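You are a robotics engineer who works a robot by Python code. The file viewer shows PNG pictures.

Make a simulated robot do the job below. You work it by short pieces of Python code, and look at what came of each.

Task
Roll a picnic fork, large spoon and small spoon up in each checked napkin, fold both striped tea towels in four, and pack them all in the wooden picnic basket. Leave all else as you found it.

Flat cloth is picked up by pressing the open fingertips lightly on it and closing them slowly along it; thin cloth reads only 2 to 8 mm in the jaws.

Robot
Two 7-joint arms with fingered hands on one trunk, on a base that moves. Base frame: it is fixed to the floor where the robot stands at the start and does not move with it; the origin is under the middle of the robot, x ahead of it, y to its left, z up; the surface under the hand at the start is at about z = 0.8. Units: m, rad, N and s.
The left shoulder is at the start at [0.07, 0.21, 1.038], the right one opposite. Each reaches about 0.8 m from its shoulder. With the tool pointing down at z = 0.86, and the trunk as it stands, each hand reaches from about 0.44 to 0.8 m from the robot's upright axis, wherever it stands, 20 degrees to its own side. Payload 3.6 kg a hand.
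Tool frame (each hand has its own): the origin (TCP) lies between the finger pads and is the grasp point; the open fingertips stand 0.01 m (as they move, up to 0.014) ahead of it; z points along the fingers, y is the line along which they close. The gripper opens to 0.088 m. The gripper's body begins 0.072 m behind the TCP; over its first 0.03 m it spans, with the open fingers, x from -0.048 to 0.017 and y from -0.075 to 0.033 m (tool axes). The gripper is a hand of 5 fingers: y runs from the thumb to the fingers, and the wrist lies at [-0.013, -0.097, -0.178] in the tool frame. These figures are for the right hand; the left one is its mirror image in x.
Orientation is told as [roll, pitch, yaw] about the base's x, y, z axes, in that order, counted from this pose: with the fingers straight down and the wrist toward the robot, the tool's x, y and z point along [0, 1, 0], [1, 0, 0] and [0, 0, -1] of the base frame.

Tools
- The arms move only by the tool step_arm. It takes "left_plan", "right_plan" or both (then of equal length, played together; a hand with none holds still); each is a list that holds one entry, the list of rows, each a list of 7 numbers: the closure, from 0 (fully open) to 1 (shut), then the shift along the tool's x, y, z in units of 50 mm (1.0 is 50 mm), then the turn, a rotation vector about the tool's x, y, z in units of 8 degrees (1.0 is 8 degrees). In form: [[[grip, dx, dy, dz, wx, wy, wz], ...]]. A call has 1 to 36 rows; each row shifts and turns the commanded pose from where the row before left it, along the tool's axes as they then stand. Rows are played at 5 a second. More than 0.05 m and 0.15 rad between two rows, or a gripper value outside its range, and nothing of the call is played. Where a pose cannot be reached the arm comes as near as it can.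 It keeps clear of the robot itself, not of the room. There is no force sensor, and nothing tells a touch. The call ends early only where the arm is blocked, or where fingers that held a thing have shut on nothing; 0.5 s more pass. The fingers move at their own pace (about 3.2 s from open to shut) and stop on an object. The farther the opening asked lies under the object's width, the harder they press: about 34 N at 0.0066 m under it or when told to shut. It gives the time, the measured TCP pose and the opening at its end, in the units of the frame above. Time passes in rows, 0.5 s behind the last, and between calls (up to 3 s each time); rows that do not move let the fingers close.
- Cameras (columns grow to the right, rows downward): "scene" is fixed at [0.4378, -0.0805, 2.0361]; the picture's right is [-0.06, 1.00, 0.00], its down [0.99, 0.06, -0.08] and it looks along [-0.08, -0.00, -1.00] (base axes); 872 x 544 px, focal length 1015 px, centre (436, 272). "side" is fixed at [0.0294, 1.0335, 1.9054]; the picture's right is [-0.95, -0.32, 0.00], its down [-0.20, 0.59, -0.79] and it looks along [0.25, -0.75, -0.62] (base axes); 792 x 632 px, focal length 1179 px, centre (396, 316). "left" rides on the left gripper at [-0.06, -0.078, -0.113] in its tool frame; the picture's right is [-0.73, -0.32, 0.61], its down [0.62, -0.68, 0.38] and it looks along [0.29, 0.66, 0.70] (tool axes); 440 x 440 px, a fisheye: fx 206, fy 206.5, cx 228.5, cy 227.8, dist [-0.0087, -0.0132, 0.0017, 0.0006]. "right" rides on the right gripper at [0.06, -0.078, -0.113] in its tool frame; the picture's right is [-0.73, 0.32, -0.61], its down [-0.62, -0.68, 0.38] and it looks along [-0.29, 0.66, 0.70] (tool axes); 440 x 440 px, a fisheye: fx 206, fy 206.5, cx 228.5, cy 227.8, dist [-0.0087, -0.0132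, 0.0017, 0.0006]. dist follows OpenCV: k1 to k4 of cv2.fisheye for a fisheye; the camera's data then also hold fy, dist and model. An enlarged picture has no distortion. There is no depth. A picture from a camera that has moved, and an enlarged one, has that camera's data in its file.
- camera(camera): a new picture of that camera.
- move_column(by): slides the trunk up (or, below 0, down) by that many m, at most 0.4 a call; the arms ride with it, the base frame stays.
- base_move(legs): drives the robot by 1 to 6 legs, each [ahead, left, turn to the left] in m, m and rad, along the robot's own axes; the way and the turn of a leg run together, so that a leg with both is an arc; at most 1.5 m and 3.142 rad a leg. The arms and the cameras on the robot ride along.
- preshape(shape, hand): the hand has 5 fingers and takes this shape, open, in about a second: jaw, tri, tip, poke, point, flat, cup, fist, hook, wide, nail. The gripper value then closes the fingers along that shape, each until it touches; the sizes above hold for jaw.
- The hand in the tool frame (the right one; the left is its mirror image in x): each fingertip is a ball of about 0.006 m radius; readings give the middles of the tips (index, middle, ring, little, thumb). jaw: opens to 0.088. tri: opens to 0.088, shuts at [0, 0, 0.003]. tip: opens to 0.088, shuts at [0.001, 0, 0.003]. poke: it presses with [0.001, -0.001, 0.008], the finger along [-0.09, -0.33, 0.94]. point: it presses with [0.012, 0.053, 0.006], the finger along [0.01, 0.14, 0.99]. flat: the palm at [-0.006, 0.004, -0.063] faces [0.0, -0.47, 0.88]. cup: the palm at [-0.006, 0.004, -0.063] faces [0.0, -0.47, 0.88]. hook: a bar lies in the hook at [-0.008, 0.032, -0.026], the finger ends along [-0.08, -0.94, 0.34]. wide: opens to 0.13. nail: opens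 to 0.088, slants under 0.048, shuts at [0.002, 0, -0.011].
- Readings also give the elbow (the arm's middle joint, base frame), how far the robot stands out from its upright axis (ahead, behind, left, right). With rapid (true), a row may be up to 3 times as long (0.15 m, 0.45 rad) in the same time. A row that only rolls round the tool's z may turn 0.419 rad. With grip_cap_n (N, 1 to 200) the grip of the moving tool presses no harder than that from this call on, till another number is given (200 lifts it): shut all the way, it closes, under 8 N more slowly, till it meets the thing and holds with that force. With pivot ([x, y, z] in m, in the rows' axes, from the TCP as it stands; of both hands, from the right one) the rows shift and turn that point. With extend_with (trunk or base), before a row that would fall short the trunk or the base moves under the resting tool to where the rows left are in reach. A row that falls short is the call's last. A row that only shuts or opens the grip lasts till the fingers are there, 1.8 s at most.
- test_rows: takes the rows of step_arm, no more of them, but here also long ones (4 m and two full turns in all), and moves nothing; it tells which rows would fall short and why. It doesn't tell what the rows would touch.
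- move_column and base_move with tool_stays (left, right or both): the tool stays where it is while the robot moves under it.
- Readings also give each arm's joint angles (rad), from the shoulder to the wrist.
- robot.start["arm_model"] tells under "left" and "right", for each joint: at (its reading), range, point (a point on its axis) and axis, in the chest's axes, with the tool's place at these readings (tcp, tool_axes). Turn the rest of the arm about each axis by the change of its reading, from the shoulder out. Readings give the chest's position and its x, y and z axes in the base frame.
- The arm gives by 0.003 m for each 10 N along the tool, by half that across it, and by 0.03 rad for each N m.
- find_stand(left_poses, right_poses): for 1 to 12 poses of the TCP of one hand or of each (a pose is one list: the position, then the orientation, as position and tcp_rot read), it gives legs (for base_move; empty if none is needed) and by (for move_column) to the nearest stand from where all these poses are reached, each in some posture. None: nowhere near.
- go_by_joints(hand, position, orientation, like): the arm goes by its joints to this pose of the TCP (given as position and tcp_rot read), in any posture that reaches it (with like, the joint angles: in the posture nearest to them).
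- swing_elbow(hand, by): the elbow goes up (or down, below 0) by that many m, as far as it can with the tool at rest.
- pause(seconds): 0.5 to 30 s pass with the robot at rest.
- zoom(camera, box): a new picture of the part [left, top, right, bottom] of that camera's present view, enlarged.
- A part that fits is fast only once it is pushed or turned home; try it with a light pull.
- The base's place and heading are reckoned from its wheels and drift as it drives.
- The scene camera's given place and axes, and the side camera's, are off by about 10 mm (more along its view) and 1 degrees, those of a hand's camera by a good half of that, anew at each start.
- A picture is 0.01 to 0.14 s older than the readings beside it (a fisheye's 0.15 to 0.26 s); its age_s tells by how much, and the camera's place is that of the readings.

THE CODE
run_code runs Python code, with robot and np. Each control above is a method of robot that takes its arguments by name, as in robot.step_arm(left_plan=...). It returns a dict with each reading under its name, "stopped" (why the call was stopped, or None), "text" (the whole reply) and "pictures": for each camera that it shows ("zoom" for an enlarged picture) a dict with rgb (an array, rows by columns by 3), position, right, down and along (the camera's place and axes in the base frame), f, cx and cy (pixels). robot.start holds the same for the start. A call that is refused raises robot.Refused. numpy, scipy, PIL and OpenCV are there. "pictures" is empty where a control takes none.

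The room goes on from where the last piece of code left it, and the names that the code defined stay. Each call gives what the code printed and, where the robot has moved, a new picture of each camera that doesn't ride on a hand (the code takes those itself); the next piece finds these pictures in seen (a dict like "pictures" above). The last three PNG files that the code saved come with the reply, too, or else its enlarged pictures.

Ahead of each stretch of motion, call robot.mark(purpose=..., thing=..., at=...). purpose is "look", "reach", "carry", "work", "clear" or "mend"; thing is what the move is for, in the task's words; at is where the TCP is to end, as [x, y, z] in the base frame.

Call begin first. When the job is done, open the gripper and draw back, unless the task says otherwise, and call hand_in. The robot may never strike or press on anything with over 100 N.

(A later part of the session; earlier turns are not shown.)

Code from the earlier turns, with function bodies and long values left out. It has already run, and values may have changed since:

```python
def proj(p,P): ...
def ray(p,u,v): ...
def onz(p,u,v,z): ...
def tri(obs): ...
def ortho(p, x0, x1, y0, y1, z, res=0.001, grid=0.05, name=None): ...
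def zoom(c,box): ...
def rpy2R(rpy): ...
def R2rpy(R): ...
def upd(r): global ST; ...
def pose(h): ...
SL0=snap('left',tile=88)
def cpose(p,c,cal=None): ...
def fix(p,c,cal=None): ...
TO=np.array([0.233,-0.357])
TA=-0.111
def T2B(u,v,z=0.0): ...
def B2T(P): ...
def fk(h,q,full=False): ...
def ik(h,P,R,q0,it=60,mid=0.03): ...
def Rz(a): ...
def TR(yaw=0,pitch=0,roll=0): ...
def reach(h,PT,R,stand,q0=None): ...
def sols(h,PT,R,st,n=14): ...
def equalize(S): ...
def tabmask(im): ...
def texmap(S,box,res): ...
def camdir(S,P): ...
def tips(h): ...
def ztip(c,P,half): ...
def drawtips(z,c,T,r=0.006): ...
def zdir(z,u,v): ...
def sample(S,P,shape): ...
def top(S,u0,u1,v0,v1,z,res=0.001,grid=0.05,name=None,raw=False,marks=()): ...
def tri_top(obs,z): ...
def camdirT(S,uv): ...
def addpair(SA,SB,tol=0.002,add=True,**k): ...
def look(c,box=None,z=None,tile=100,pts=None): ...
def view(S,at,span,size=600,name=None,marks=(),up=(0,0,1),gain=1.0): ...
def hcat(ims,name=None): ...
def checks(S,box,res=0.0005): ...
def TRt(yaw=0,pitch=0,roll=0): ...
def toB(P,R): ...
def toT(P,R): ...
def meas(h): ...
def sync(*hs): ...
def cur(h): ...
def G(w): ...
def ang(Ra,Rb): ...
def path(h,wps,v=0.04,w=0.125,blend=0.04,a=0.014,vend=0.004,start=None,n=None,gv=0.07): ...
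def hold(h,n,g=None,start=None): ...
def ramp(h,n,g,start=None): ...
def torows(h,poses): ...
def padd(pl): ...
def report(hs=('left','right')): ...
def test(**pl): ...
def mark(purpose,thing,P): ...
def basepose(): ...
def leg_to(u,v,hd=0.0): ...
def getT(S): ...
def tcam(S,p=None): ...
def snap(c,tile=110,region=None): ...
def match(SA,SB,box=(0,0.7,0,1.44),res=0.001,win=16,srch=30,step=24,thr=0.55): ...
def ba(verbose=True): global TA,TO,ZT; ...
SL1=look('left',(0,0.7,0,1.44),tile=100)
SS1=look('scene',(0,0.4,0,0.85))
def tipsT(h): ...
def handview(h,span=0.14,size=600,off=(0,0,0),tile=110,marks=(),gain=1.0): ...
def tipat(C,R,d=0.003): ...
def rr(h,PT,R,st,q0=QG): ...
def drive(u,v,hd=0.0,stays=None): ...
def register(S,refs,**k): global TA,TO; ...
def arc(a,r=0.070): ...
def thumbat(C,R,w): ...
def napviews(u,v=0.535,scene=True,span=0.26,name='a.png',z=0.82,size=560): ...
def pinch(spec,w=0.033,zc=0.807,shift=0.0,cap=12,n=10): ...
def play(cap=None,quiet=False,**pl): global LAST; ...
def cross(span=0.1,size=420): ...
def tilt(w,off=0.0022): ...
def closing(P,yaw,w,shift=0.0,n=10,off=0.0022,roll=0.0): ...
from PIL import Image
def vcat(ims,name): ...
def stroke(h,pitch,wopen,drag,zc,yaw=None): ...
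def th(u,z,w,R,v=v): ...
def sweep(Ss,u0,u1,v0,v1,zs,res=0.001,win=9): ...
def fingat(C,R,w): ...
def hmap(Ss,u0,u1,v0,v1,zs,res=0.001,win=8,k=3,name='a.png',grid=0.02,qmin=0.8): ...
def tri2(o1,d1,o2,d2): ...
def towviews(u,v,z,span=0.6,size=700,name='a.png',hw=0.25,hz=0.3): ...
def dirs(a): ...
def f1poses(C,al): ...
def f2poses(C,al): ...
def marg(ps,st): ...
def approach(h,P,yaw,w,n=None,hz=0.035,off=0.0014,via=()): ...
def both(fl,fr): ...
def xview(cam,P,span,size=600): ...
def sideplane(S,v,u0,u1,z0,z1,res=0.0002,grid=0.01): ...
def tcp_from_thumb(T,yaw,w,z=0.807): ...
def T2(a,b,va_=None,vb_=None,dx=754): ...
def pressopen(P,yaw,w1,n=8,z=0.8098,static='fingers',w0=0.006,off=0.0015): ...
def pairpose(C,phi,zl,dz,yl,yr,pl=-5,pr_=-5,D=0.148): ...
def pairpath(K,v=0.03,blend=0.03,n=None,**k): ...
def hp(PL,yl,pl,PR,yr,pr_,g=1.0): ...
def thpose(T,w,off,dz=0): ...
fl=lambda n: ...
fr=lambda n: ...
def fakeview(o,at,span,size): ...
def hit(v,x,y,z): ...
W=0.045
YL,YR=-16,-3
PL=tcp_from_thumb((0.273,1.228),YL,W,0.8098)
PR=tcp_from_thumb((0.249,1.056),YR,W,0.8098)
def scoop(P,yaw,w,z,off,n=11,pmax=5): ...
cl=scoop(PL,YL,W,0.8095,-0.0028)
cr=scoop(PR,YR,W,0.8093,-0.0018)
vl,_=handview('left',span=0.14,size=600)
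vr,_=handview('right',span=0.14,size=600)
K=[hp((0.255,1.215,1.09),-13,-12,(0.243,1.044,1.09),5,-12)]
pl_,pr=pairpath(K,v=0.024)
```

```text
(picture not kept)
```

```python
Sl=look('left',(0.2,0.3,1.0,1.3),z=[0.9,1.0,1.1],tile=80); Sr=look('right',(0.2,0.3,1.0,1.3),z=[0.9,1.0,1.1],tile=80)
va=view(Sl,(0.25,1.14,1.0),0.36,750); vb=view(Sr,(0.25,1.14,1.0),0.36,750)
hcat([va,vb],'a.png')
```

```text
at 702 s; pictures: a.png
```

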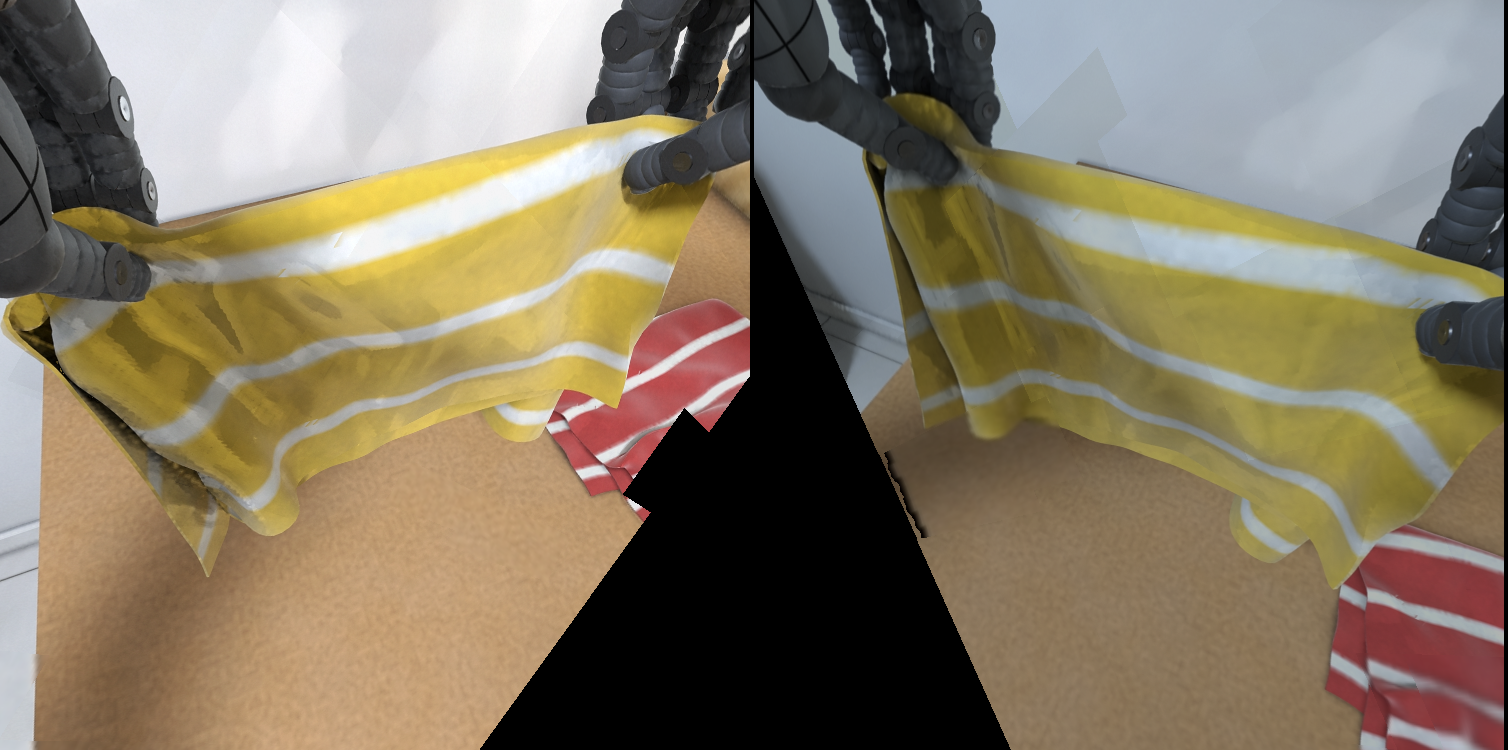

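```python
report()
print(basepose())
import inspect
print('far-half left corner',T2((208,576),(925,428)))
print('near-half right corner',T2((619,406),(1336,590)))
print('far-half right bulge',T2((520,442),(1270,562)))
hcat([va,vb],'a.png')
```

```text
left at [0.2556 1.2164 1.0899] rpy [ -0.1 -11.9 -13.2] off(mm) [ 0.6  1.4 -0.1] ang 0.004 w 0.0064 q [ 2.17  0.57 -2.03  1.61  1.39 -0.84  0.96]
right at [0.2445 1.044  1.0896] rpy [ -0.1 -11.9   5. ] off(mm) [ 1.5 -0.  -0.4] ang 0.003 w 0.009 q [ 2.14  0.49 -1.96  1.64  1.27 -1.02  1.21]
[-0.3804  1.1138 -0.0026]
far-half left corner (array([0.1997, 1.2417, 0.9546]), np.float64(0.0006))
near-half right corner (array([0.2002, 1.0265, 0.9814]), np.float64(0.0008))
far-half right bulge (array([0.2299, 1.0352, 0.8815]), np.float64(0.0006))
at 702 s; pictures: a.png
```

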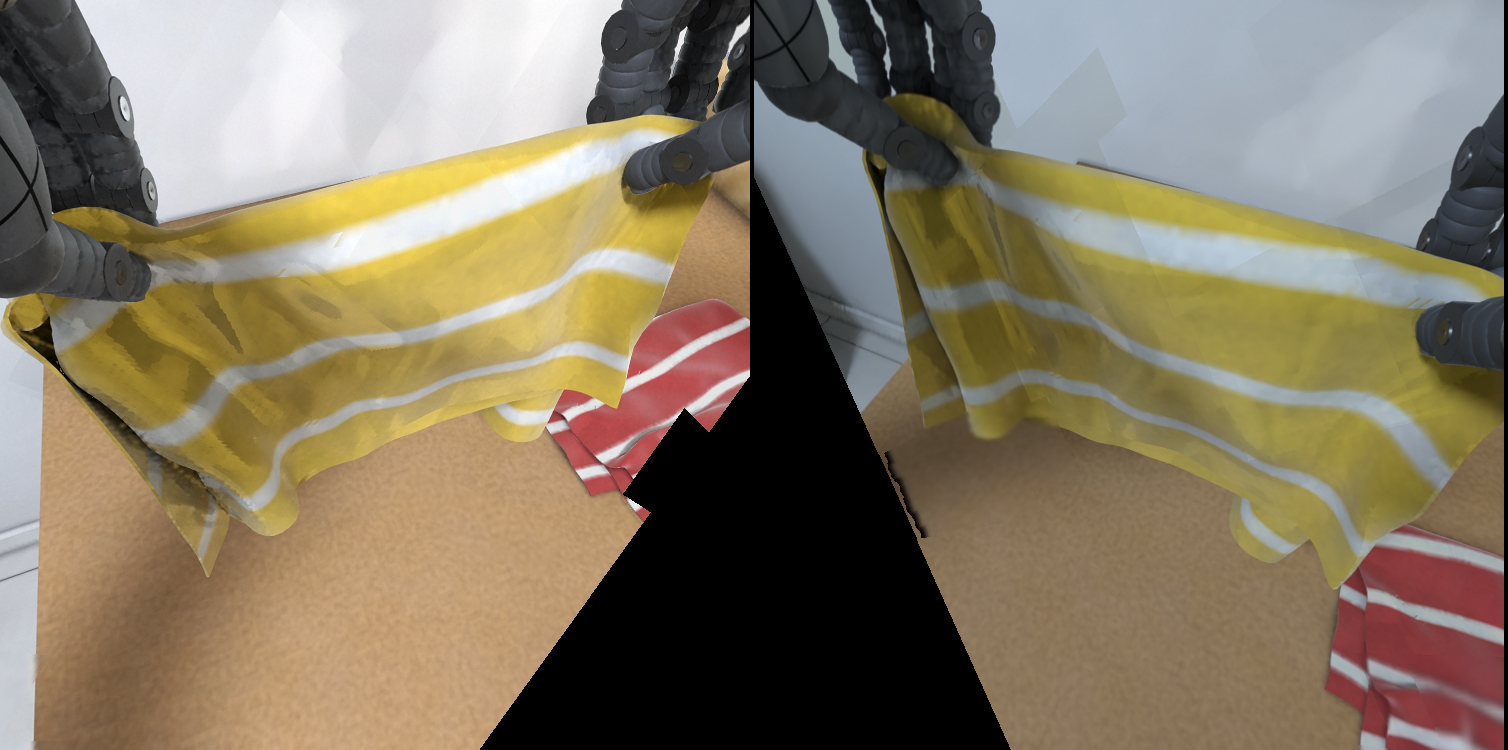

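```python
S=robot.camera(camera='side')['pictures']['side']
C=robot.camera(camera='scene')['pictures']['scene']
from PIL import Image
Image.fromarray(S['rgb']).save('b.png')
Image.fromarray(C['rgb']).save('c.png')
a=xview('side',(0.24,1.13,0.99),0.45,750)
hcat([a],'a.png')
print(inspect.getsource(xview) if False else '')
```

```text
at 702 s; pictures: b.png, c.png, a.png
```

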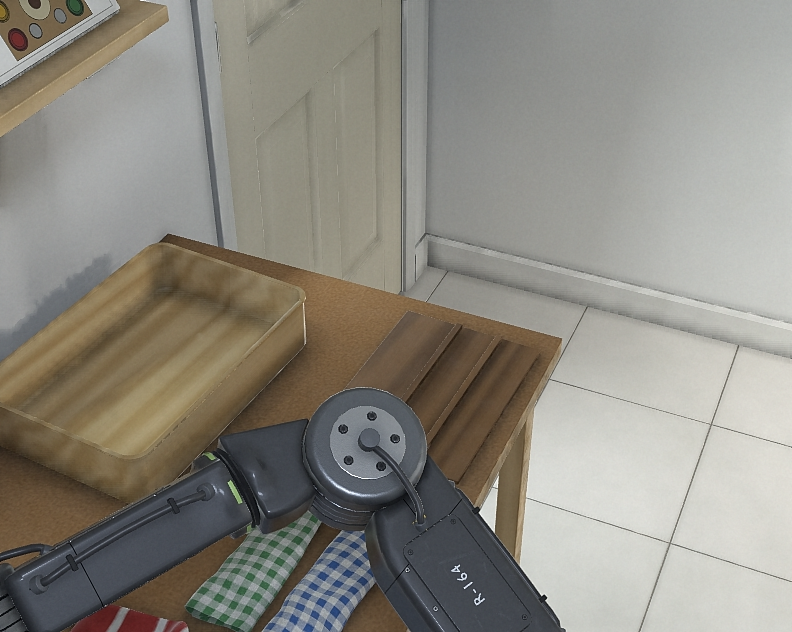

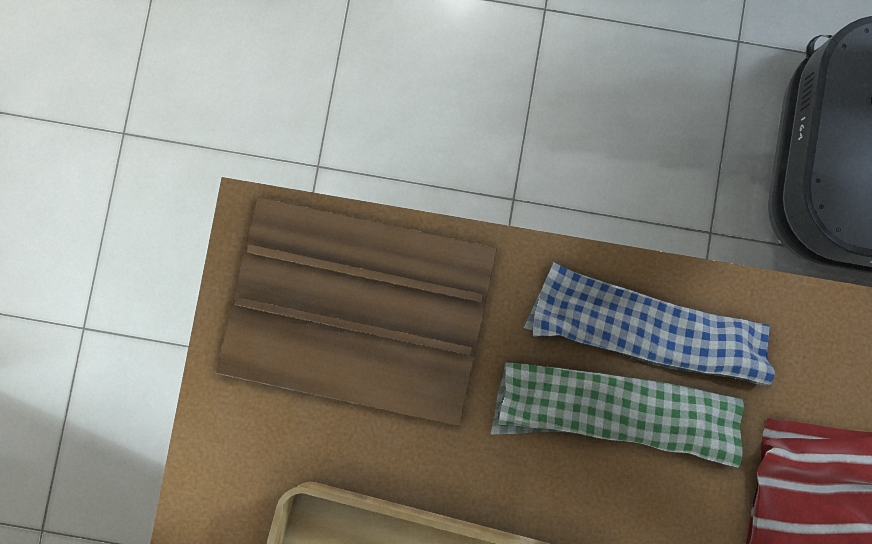

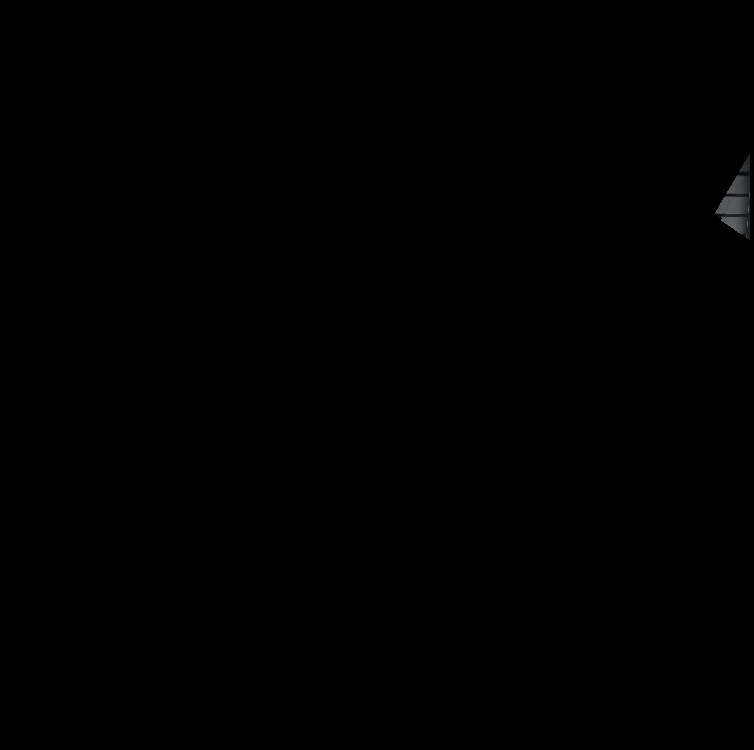

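```python
print(basepose()); report()
mark('carry','yellow tea towel',(0.30,0.38,1.09))
drive(-0.33,0.365,0.0)
print(basepose())
S=look('right',(0.0,0.35,0.05,0.45),tile=130)
TO0,TA0=np.array(TO).copy(),TA
try:
    print(register(S,[SL1,SL0,SS1],srch=15))
except Exception as e: print('reg',e)
sync(); print(TO0,TA0,TO,TA); print(basepose()); report()
a=xview('side',(0.29,0.39,0.98),0.45,750)
hcat([a],'a.png')
```

```text
[-0.3804  1.1138 -0.0026]
left at [0.2556 1.2164 1.0899] rpy [ -0.1 -11.9 -13.2] off(mm) [ 0.6  1.4 -0.1] ang 0.004 w 0.0064 q [ 2.17  0.57 -2.03  1.61  1.39 -0.84  0.96]
right at [0.2445 1.044  1.0896] rpy [ -0.1 -11.9   5. ] off(mm) [ 1.5 -0.  -0.4] ang 0.003 w 0.009 q [ 2.14  0.49 -1.96  1.64  1.27 -1.02  1.21]
drive None [-0.3274  0.3636  0.0024] 705.9
[-0.3274  0.3636  0.0024]
right left 40 37 shift [ 0.0032 -0.0003] sd [0.0002 0.0003] score 0.76
right left 15 15 shift [0.0022 0.0004] sd [0.0002 0.0002] score 0.75
right scene 43 40 shift [ 0.0025 -0.0004] sd [0.0002 0.0006] score 0.72
registered: shift [ 0.0027 -0.0002] turn -0.0006 n 92
None
[ 0.2405 -0.3544] -0.10744801942649236 [ 0.2379 -0.3541] -0.10681525699347968
[-0.3246  0.3638  0.0018]
left at [0.3091 0.4718 1.0897] rpy [ -0.2 -11.9 -12.8] off(mm) [0. 0. 0.] ang 0.000 w 0.0064 q [ 2.17  0.57 -2.03  1.61  1.39 -0.84  0.97]
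right at [0.299  0.2996 1.0896] rpy [ -0.1 -11.9   5.3] off(mm) [0. 0. 0.] ang 0.000 w 0.009 q [ 2.14  0.49 -1.96  1.64  1.27 -1.02  1.22]
at 707 s; pictures: scene, side, a.png
```

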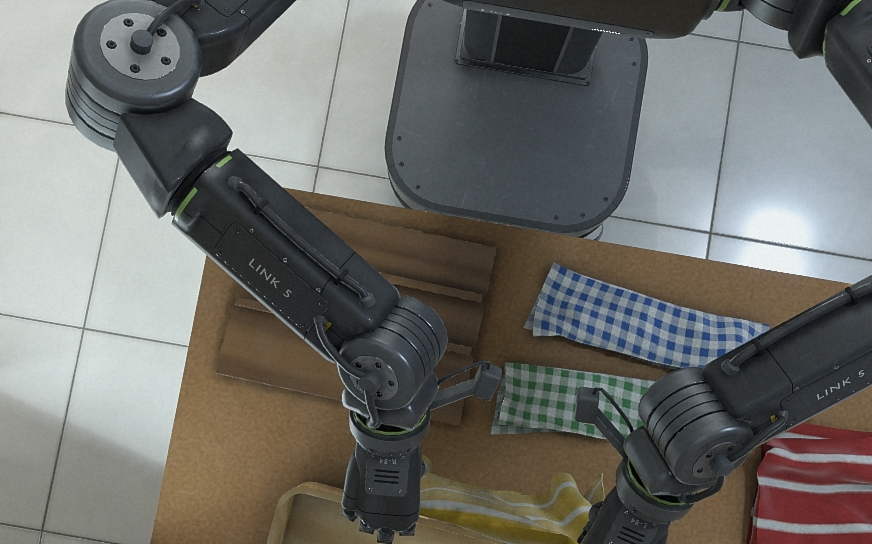

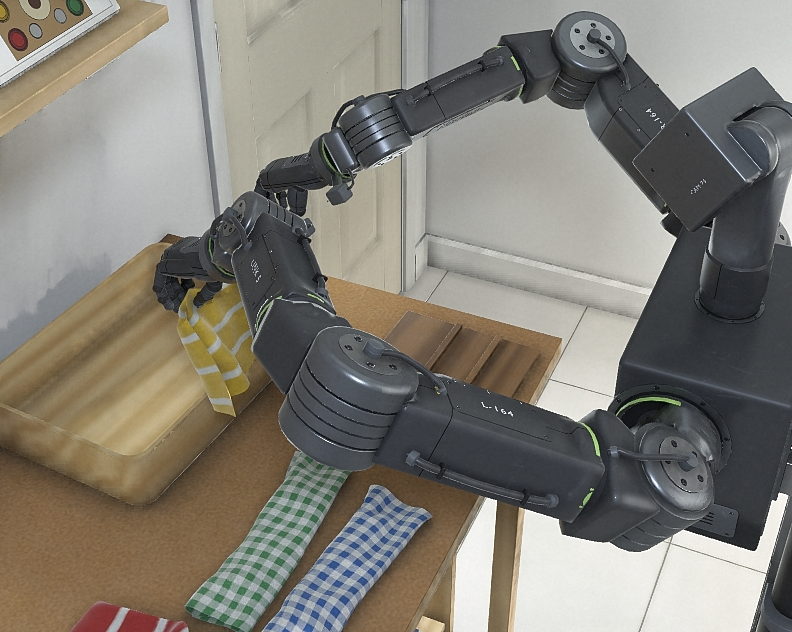

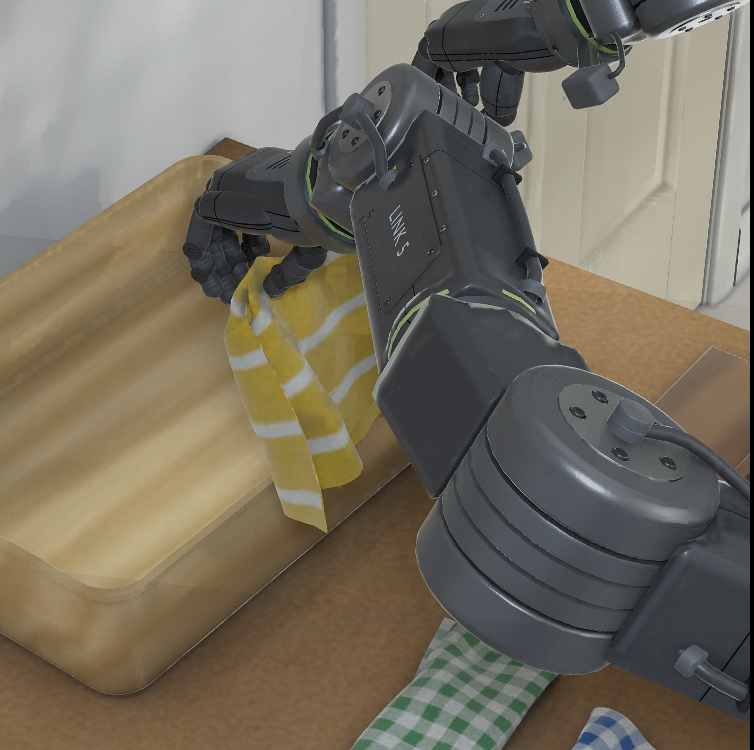

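```python
SLh=look('left',(0.15,0.4,0.25,0.55),z=0.97,tile=130)
SRh=look('right',(0.15,0.4,0.25,0.55),z=0.97,tile=130)
va=view(SLh,(0.28,0.41,0.98),0.33,750); vb=view(SRh,(0.28,0.38,0.98),0.33,750)
hcat([va,vb],'a.png')
vs=xview('side',(0.29,0.50,0.98),0.25,750)
vc=xview('scene',(0.29,0.40,0.98),0.3,750)
hcat([vs,vc],'b.png')
print(type(va), getattr(va,'keys',lambda:None)())
```

```text
<class 'dict'> dict_keys(['position', 'right', 'down', 'along', 'f', 'cx', 'cy', 'rgb', 'img'])
at 707 s; pictures: a.png, b.png
```

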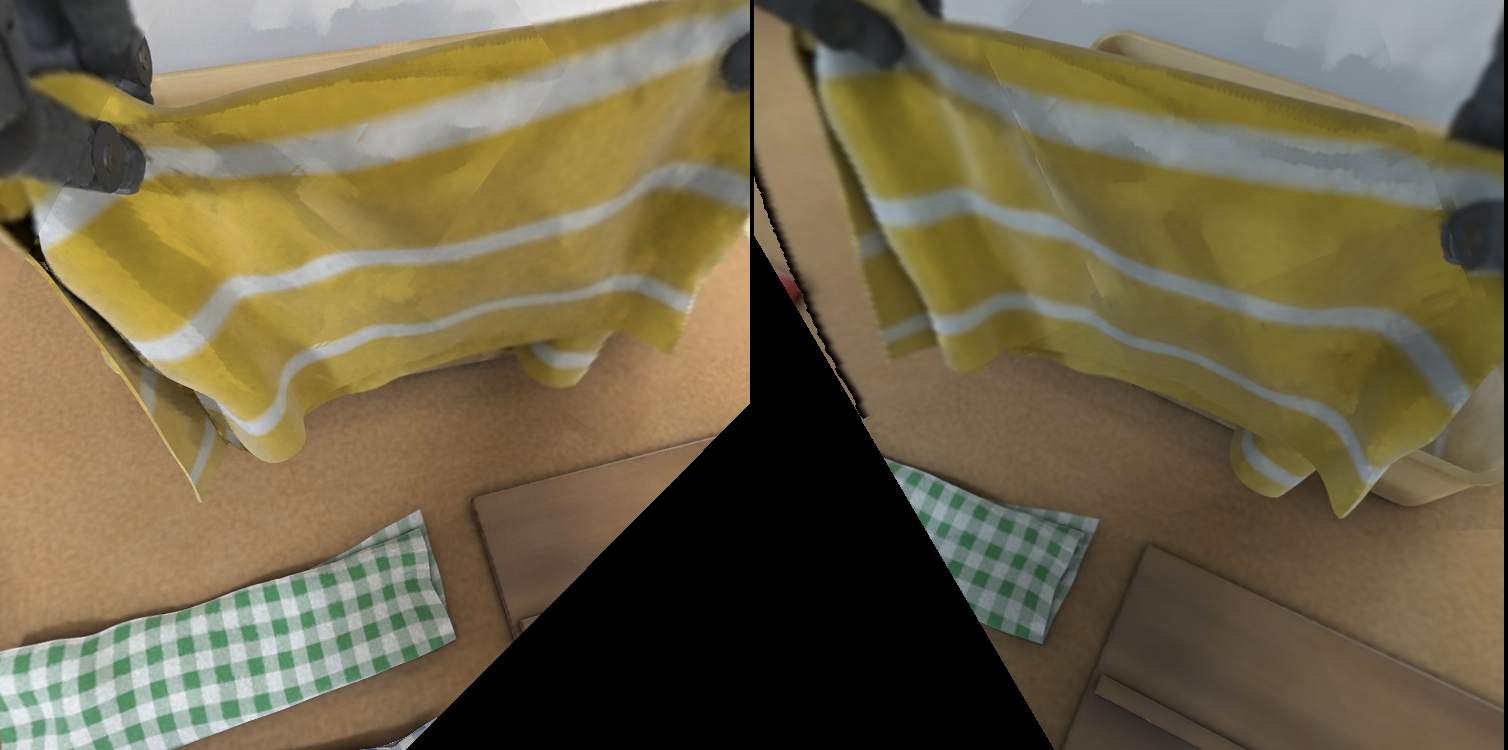

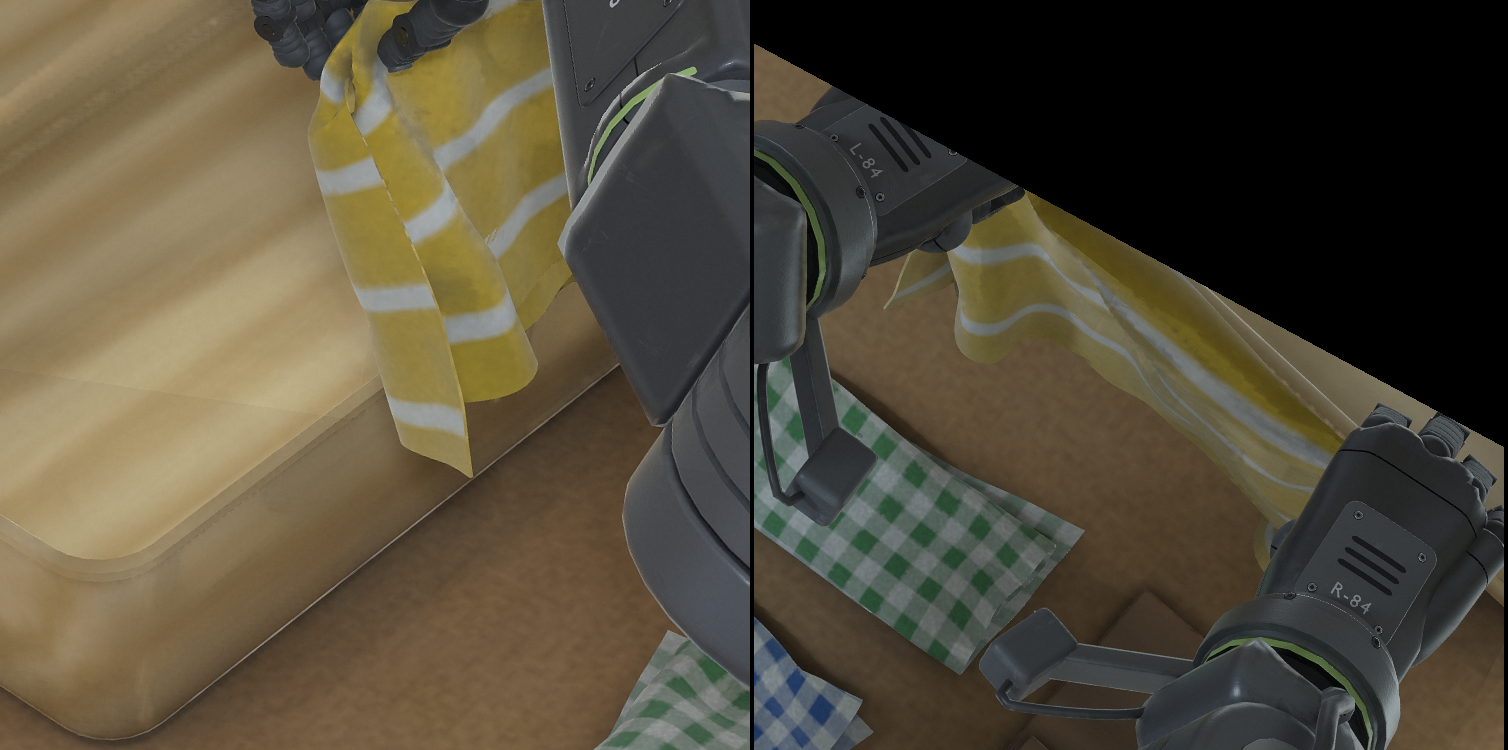

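```python
def ray(V,p):
    d=np.array(V['along'])*V['f']+np.array(V['right'])*(p[0]-V['cx'])+np.array(V['down'])*(p[1]-V['cy'])
    return np.array(V['position']),d/np.linalg.norm(d)
def tri(obs):
    A=np.zeros((3,3));b=np.zeros(3);rs=[ray(V,p) for V,p in obs]
    for o,d in rs:
        M=np.eye(3)-np.outer(d,d);A+=M;b+=M@o
    X=np.linalg.solve(A,b)
    return X.round(4),[round(float(np.linalg.norm(np.cross(X-o,d))),4) for o,d in rs]
print(va['position'],vb['position'],vs['position'],vc['position'])
print('T2',T2((200,500),(890,358)))
print('far left corner',tri([(va,(200,500)),(vb,(890-754,358)),(vs,(472,477)),(vc,(886-754,308))]))
print('near left bulge',tri([(va,(275,462)),(vs,(528,385)),(vc,(985-754,360))]))
print('near right corner',tri([(va,(672,353)),(vb,(1342-754,517))]))
print('far right bulge',tri([(va,(565,386)),(vb,(1272-754,497))]))
print('far right bulge stripe',tri([(va,(594,358)),(vb,(1297-754,478))]))
hcat([va,vb],'a.png')
```

```text
[0.1962 0.4336 1.1807] [0.1931 0.3446 1.1841] [-0.3599  1.3665  1.9128] [0.1763 0.3084 2.0309]
Traceback (most recent call last):
  File "code249", line 11, in <module>
    print('T2',T2((200,500),(890,358)))
               ~~^^^^^^^^^^^^^^^^^^^^^
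  File "code189", line 3, in T2
    P,e=tri2(va_['position'],ray(va_,*a),vb_['position'],ray(vb_,b[0]-dx,b[1])); return P.round(4),round(e,4)
                             ~~~^^^^^^^^
TypeError: ray() takes 2 positional arguments but 3 were given
at 707 s; pictures: none, as the robot has not moved
```

```python
import types
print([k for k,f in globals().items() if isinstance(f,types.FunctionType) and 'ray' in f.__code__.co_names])
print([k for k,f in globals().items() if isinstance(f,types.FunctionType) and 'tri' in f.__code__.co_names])
def ray(V,x,y):
    d=np.array(V['along'])*V['f']+np.array(V['right'])*(x-V['cx'])+np.array(V['down'])*(y-V['cy'])
    return d/np.linalg.norm(d)
def triN(obs):
    A=np.zeros((3,3));b=np.zeros(3);rs=[(np.array(V['position']),ray(V,*p)) for V,p in obs]
    for o,d in rs:
        M=np.eye(3)-np.outer(d,d);A+=M;b+=M@o
    X=np.linalg.solve(A,b)
    return X.round(4),[round(float(np.linalg.norm(np.cross(X-o,d))),4) for o,d in rs]
print('T2',T2((200,500),(890,358)))
print('far left corner',triN([(va,(200,500)),(vb,(890-754,358)),(vs,(472,477)),(vc,(886-754,308))]))
print('near left bulge',triN([(va,(275,462)),(vs,(528,385)),(vc,(985-754,360))]))
print('near right corner',triN([(va,(672,353)),(vb,(1342-754,517))]))
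print('far right bulge',triN([(va,(565,386)),(vb,(1272-754,497))]))
print('far right bulge stripe',triN([(va,(594,358)),(vb,(1297-754,478))]))
hcat([va,vb],'a.png')
```

```text
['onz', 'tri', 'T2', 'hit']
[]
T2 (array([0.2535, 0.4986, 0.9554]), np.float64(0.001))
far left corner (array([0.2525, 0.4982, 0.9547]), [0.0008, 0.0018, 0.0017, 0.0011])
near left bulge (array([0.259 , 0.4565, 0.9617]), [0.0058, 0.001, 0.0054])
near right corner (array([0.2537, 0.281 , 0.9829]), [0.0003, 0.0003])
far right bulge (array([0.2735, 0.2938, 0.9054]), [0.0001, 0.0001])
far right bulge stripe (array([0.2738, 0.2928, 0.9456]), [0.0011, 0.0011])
at 707 s; pictures: a.png
```

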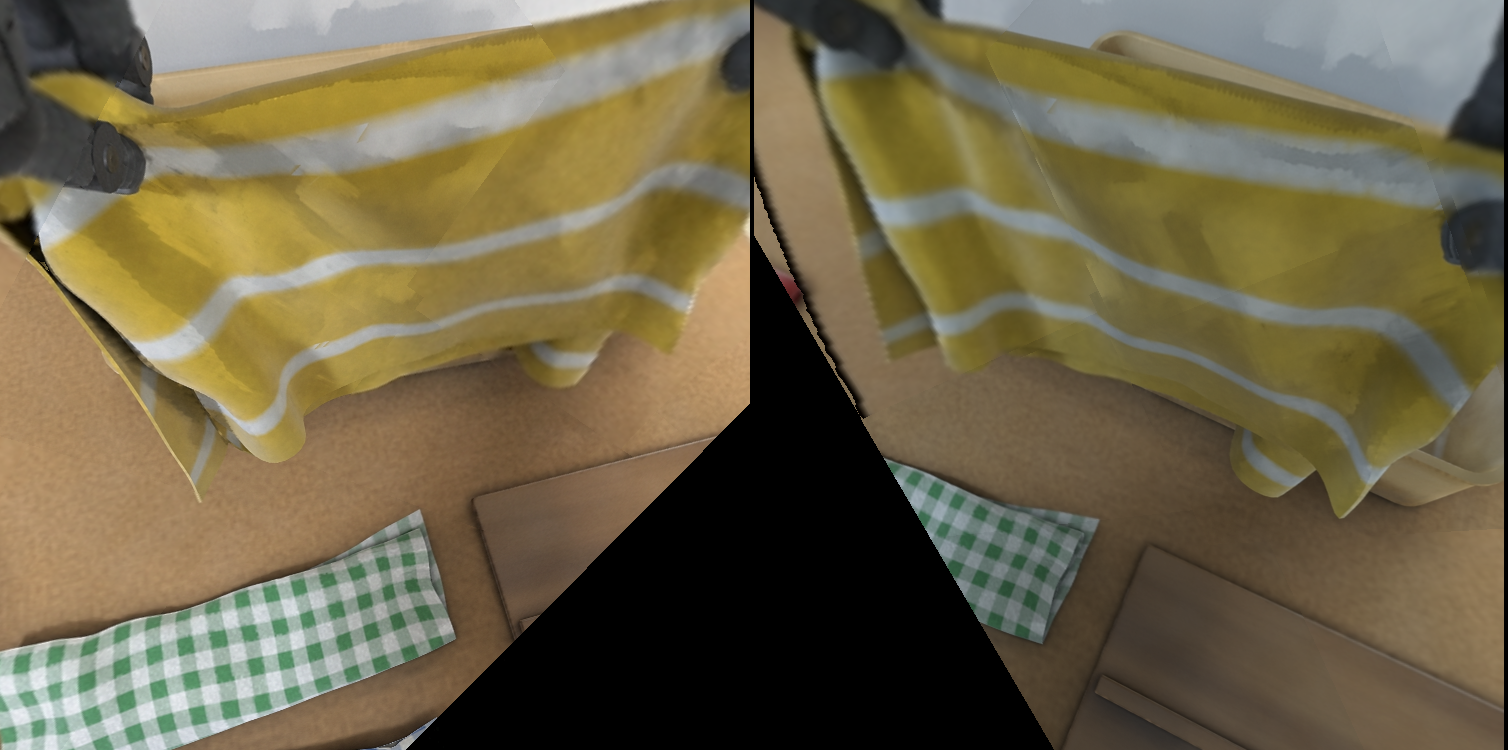

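```python
mark('carry','yellow tea towel',(0.47,0.35,0.955))
drive(-0.21,0.365,0.0); sync(); print(basepose()); report()
def HP(u,z,p,v=0.346,half=0.0862,yl=-12.8,yr=5.3,g=1.0,sl=0.06):
    return hp((u+sl*half,v+half,z),yl,p,(u-sl*half,v-half,z),yr,p,g)
K=[HP(0.425,1.03,-9),HP(0.432,0.985,-6),HP(0.475,0.957,-5)]
L,R=pairpath(K,v=0.02,blend=0.02)
r=test(left=L,right=R); print(r['text'][:300])
if 'every row' in r['text']:
    play(left=L,right=R)
def bviews(u=0.46,v=0.36,z=0.84,span=0.36):
    global va,vb,SLh,SRh
    SLh=look('left',(u-0.14,u+0.14,v-0.18,v+0.18),z=z,tile=130)
    SRh=look('right',(u-0.14,u+0.14,v-0.18,v+0.18),z=z,tile=130)
    va=view(SLh,(u,v,z),span,750); vb=view(SRh,(u,v,z),span,750)
    hcat([va,vb],'a.png')
bviews(0.45,0.36,0.85,0.33)
vs=xview('side',(0.46,0.42,0.87),0.36,750); hcat([vs],'b.png')
```

```text
drive None [-0.2106  0.3648  0.0068] 709.0
[-0.2106  0.3648  0.0068]
left at [0.4253 0.4707 1.0886] rpy [ -0.1 -11.8 -12.9] off(mm) [0. 0. 0.] ang 0.000 w 0.0064 q [ 2.17  0.57 -2.03  1.61  1.39 -0.84  0.96]
right at [0.415  0.2987 1.0885] rpy [ -0.1 -11.8   5.2] off(mm) [0. 0. 0.] ang 0.000 w 0.009 q [ 2.14  0.49 -1.96  1.64  1.27 -1.02  1.21]
test n=12: every row is in reach
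left fingertips at the last pose, as now bent (base frame): [[0.771, 0.016, 0.956], [0.772, 0.03, 0.956], [0.774, 0.045, 0.959], [0.778, 0.056, 0.97], [0.758, 0.024, 0.957]]
right fingertips at the last pose, as now bent (base frame): [[0.742, -0.141, 0.956], [0.74, -0.155, 0.957], [0.737, -0.168, 0.958], [0.738, -0.182, 0.969], [0.73, -0.143, 0.959]]
every row is in reach
left fingertips at the last pose, as now bent (base frame): [[0.771, 0.016, 0.956], [0.772, 0.03, 0.956], [0.774, 0.045, 0.959], [0.778, 0.056, 0.97], [0.758, 0.024, 0.957]]
right fingertips at the last pose, as now bent (base frame): [[0.742, -0.141, 0.956], [0.74, -0.155, 0.9
left at [0.4792 0.4317 0.9586] rpy [ -0.1  -5.3 -13. ] off(mm) [-1.  -0.5  1.6] ang 0.006 w 0.0064 q [ 1.87  0.33 -2.06  1.25  1.4  -0.73  0.89]
right at [0.4687 0.2597 0.9577] rpy [-0.1 -5.2  5.4] off(mm) [-1.2 -0.1  0.7] ang 0.005 w 0.009 q [ 1.87  0.46 -2.04  1.39  1.25 -0.83  1.06]
at 713 s; pictures: scene, side, a.png, b.png
```

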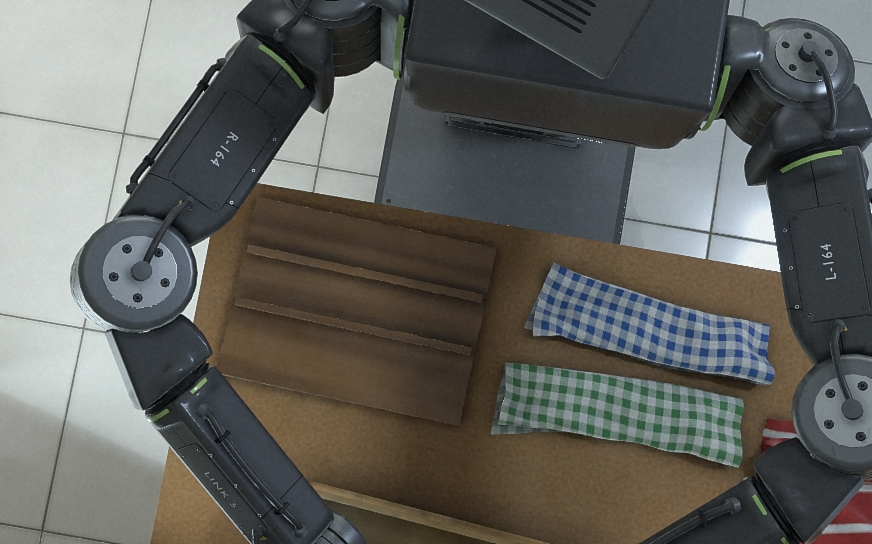

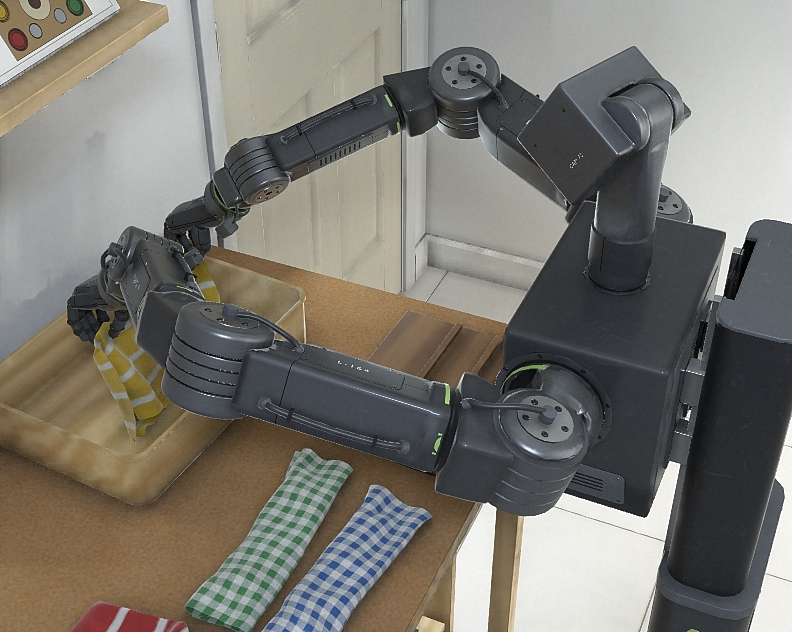

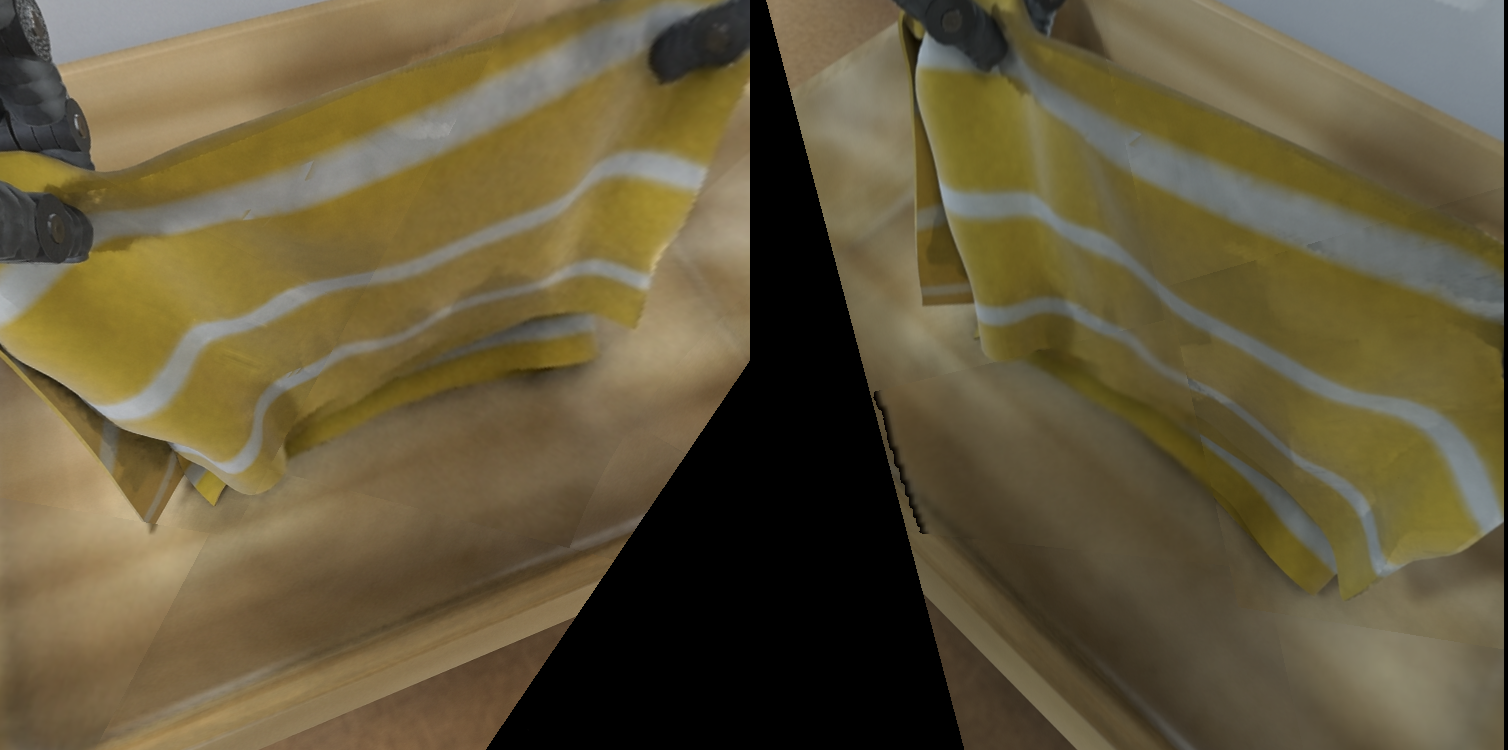

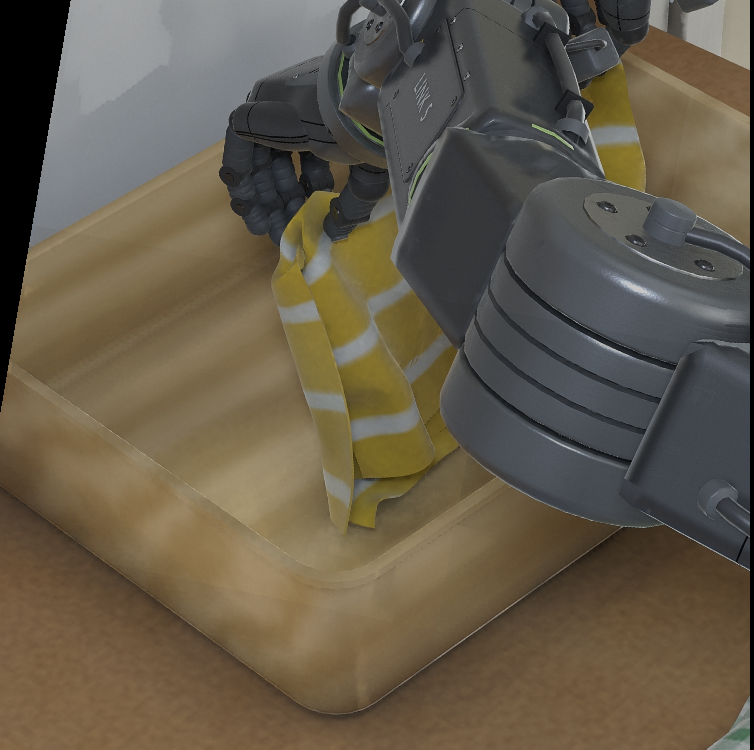

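```python
print('far right corner',triN([(va,(595,360)),(vb,(1315-754,593))]))
print('far left inner corner',triN([(va,(214,505)),(vs,(375,527))]))
print('far left outer corner',triN([(va,(151,527)),(vb,(922-754,304)),(vs,(347,532))]))
print('near right corner',triN([(va,(637,327)),(vb,(1346-754,600))]))
print('near left bulge',triN([(va,(250,494)),(vs,(425,470))]))
def onplane(V,x,y,z):
    o=np.array(V['position']);d=ray(V,x,y);return (o+d*(z-o[2])/d[2]).round(4)
for p in [(290,455),(350,425),(420,395),(500,373),(595,360)]: print(p,onplane(va,*p,0.813))
for p in [(175,443),(300,412),(360,385),(430,352),(500,325),(570,305)]: print('near hem',p,onplane(va,*p,0.84))
hcat([va,vb],'a.png')
```

```text
far right corner (array([0.4256, 0.2407, 0.8047]), [0.0007, 0.0007])
far left inner corner (array([0.4343, 0.451 , 0.8086]), [0.0009, 0.0009])
far left outer corner (array([0.4308, 0.4761, 0.8258]), [0.0027, 0.0015, 0.0017])
near right corner (array([0.4219, 0.2419, 0.8507]), [0.0003, 0.0003])
near left bulge (array([0.4244, 0.4282, 0.8365]), [0.0026, 0.0026])
(290, 455) [0.4417 0.4092 0.813 ]
(350, 425) [0.4436 0.3765 0.813 ]
(420, 395) [0.4435 0.3378 0.813 ]
(500, 373) [0.4373 0.2947 0.813 ]
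(595, 360) [0.4233 0.2458 0.813 ]
near hem (175, 443) [0.4603 0.4516 0.84  ]
near hem (300, 412) [0.4511 0.3964 0.84  ]
near hem (360, 385) [0.4518 0.3667 0.84  ]
near hem (430, 352) [0.4534 0.3302 0.84  ]
near hem (500, 325) [0.4523 0.2934 0.84  ]
near hem (570, 305) [0.4478 0.257  0.84  ]
at 713 s; pictures: a.png
```

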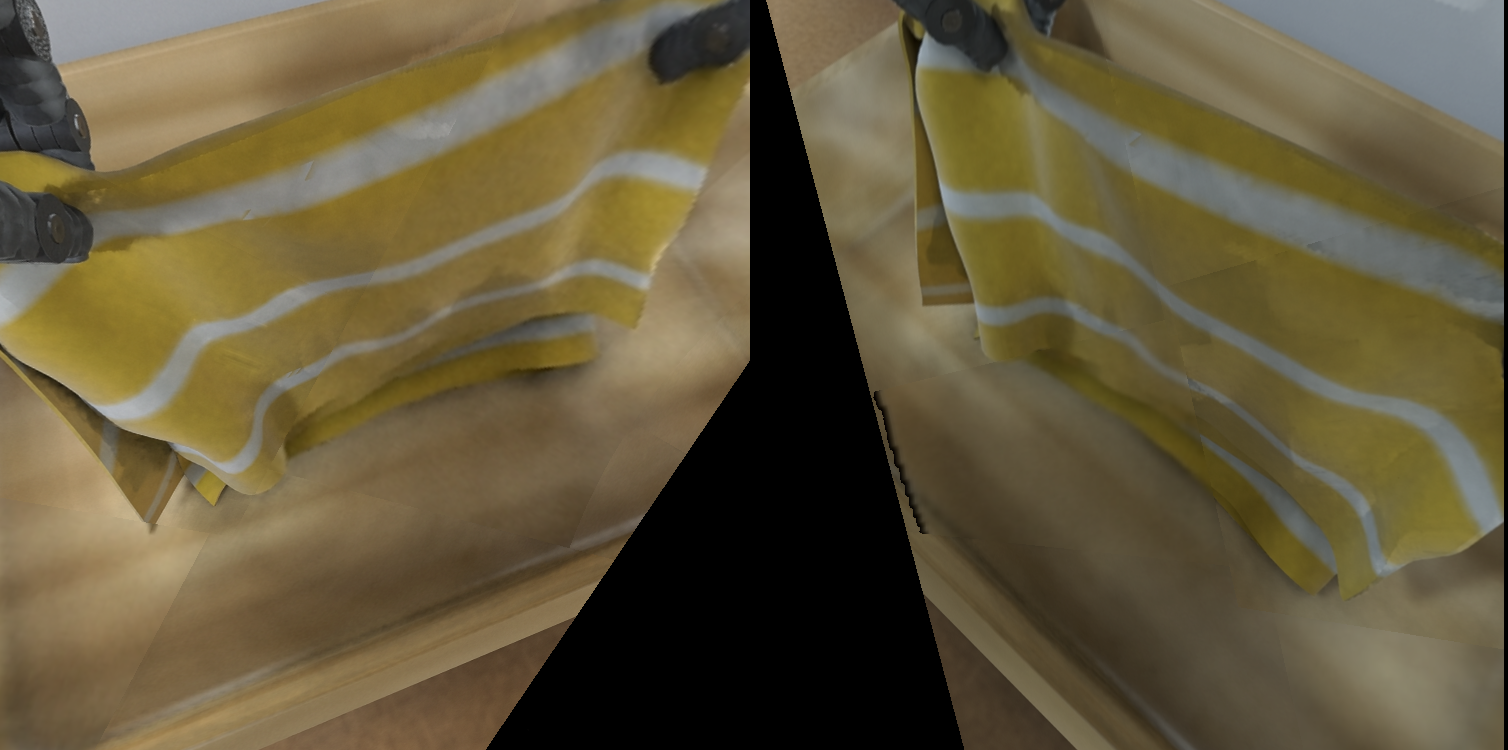

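```python
mark('carry','yellow tea towel',(0.535,0.346,0.85))
K=[HP(0.470,0.932,-4),HP(0.500,0.899,-4),HP(0.528,0.862,-4)]
L,R=pairpath(K,v=0.014,blend=0.015)
r=test(left=L,right=R); print(r['text'][:60])
if 'every row' in r['text']:
    play(left=L,right=R)
bviews(0.50,0.36,0.83,0.36)
vs=xview('side',(0.49,0.42,0.84),0.3,750); hcat([vs],'b.png')
```

```text
test n=12: every row is in reach
left fingertips at the last pose, as now bent (base frame): [[0.823, 0.011, 0.861], [0.825, 0.025, 0.861], [0.827, 0.039, 0.864], [0.831, 0.05, 0.875], [0.811, 0.018, 0.862]]
right fingertips at the last pose, as now bent (base frame): [[0.795, -0.146, 0.861], [0.793, -0.16, 0.862], [0.79, -0.174, 0.863], [0.791, -0.187, 0.874], [0.783, -0.149, 0.864]]
every row is in reach
left fingertips at the last pose, as n
left at [0.5328 0.4323 0.8629] rpy [ -0.1  -4.1 -12.8] off(mm) [-0.4  0.1  0.9] ang 0.003 w 0.0064 q [ 1.57  0.12 -2.    0.71  1.54 -0.62  0.54]
right at [0.5229 0.2598 0.8624] rpy [-0.  -4.1  5.4] off(mm) [0.1 0.  0.4] ang 0.003 w 0.009 q [ 1.61  0.27 -2.03  0.93  1.34 -0.66  0.84]
at 716 s; pictures: scene, side, a.png, b.png
```

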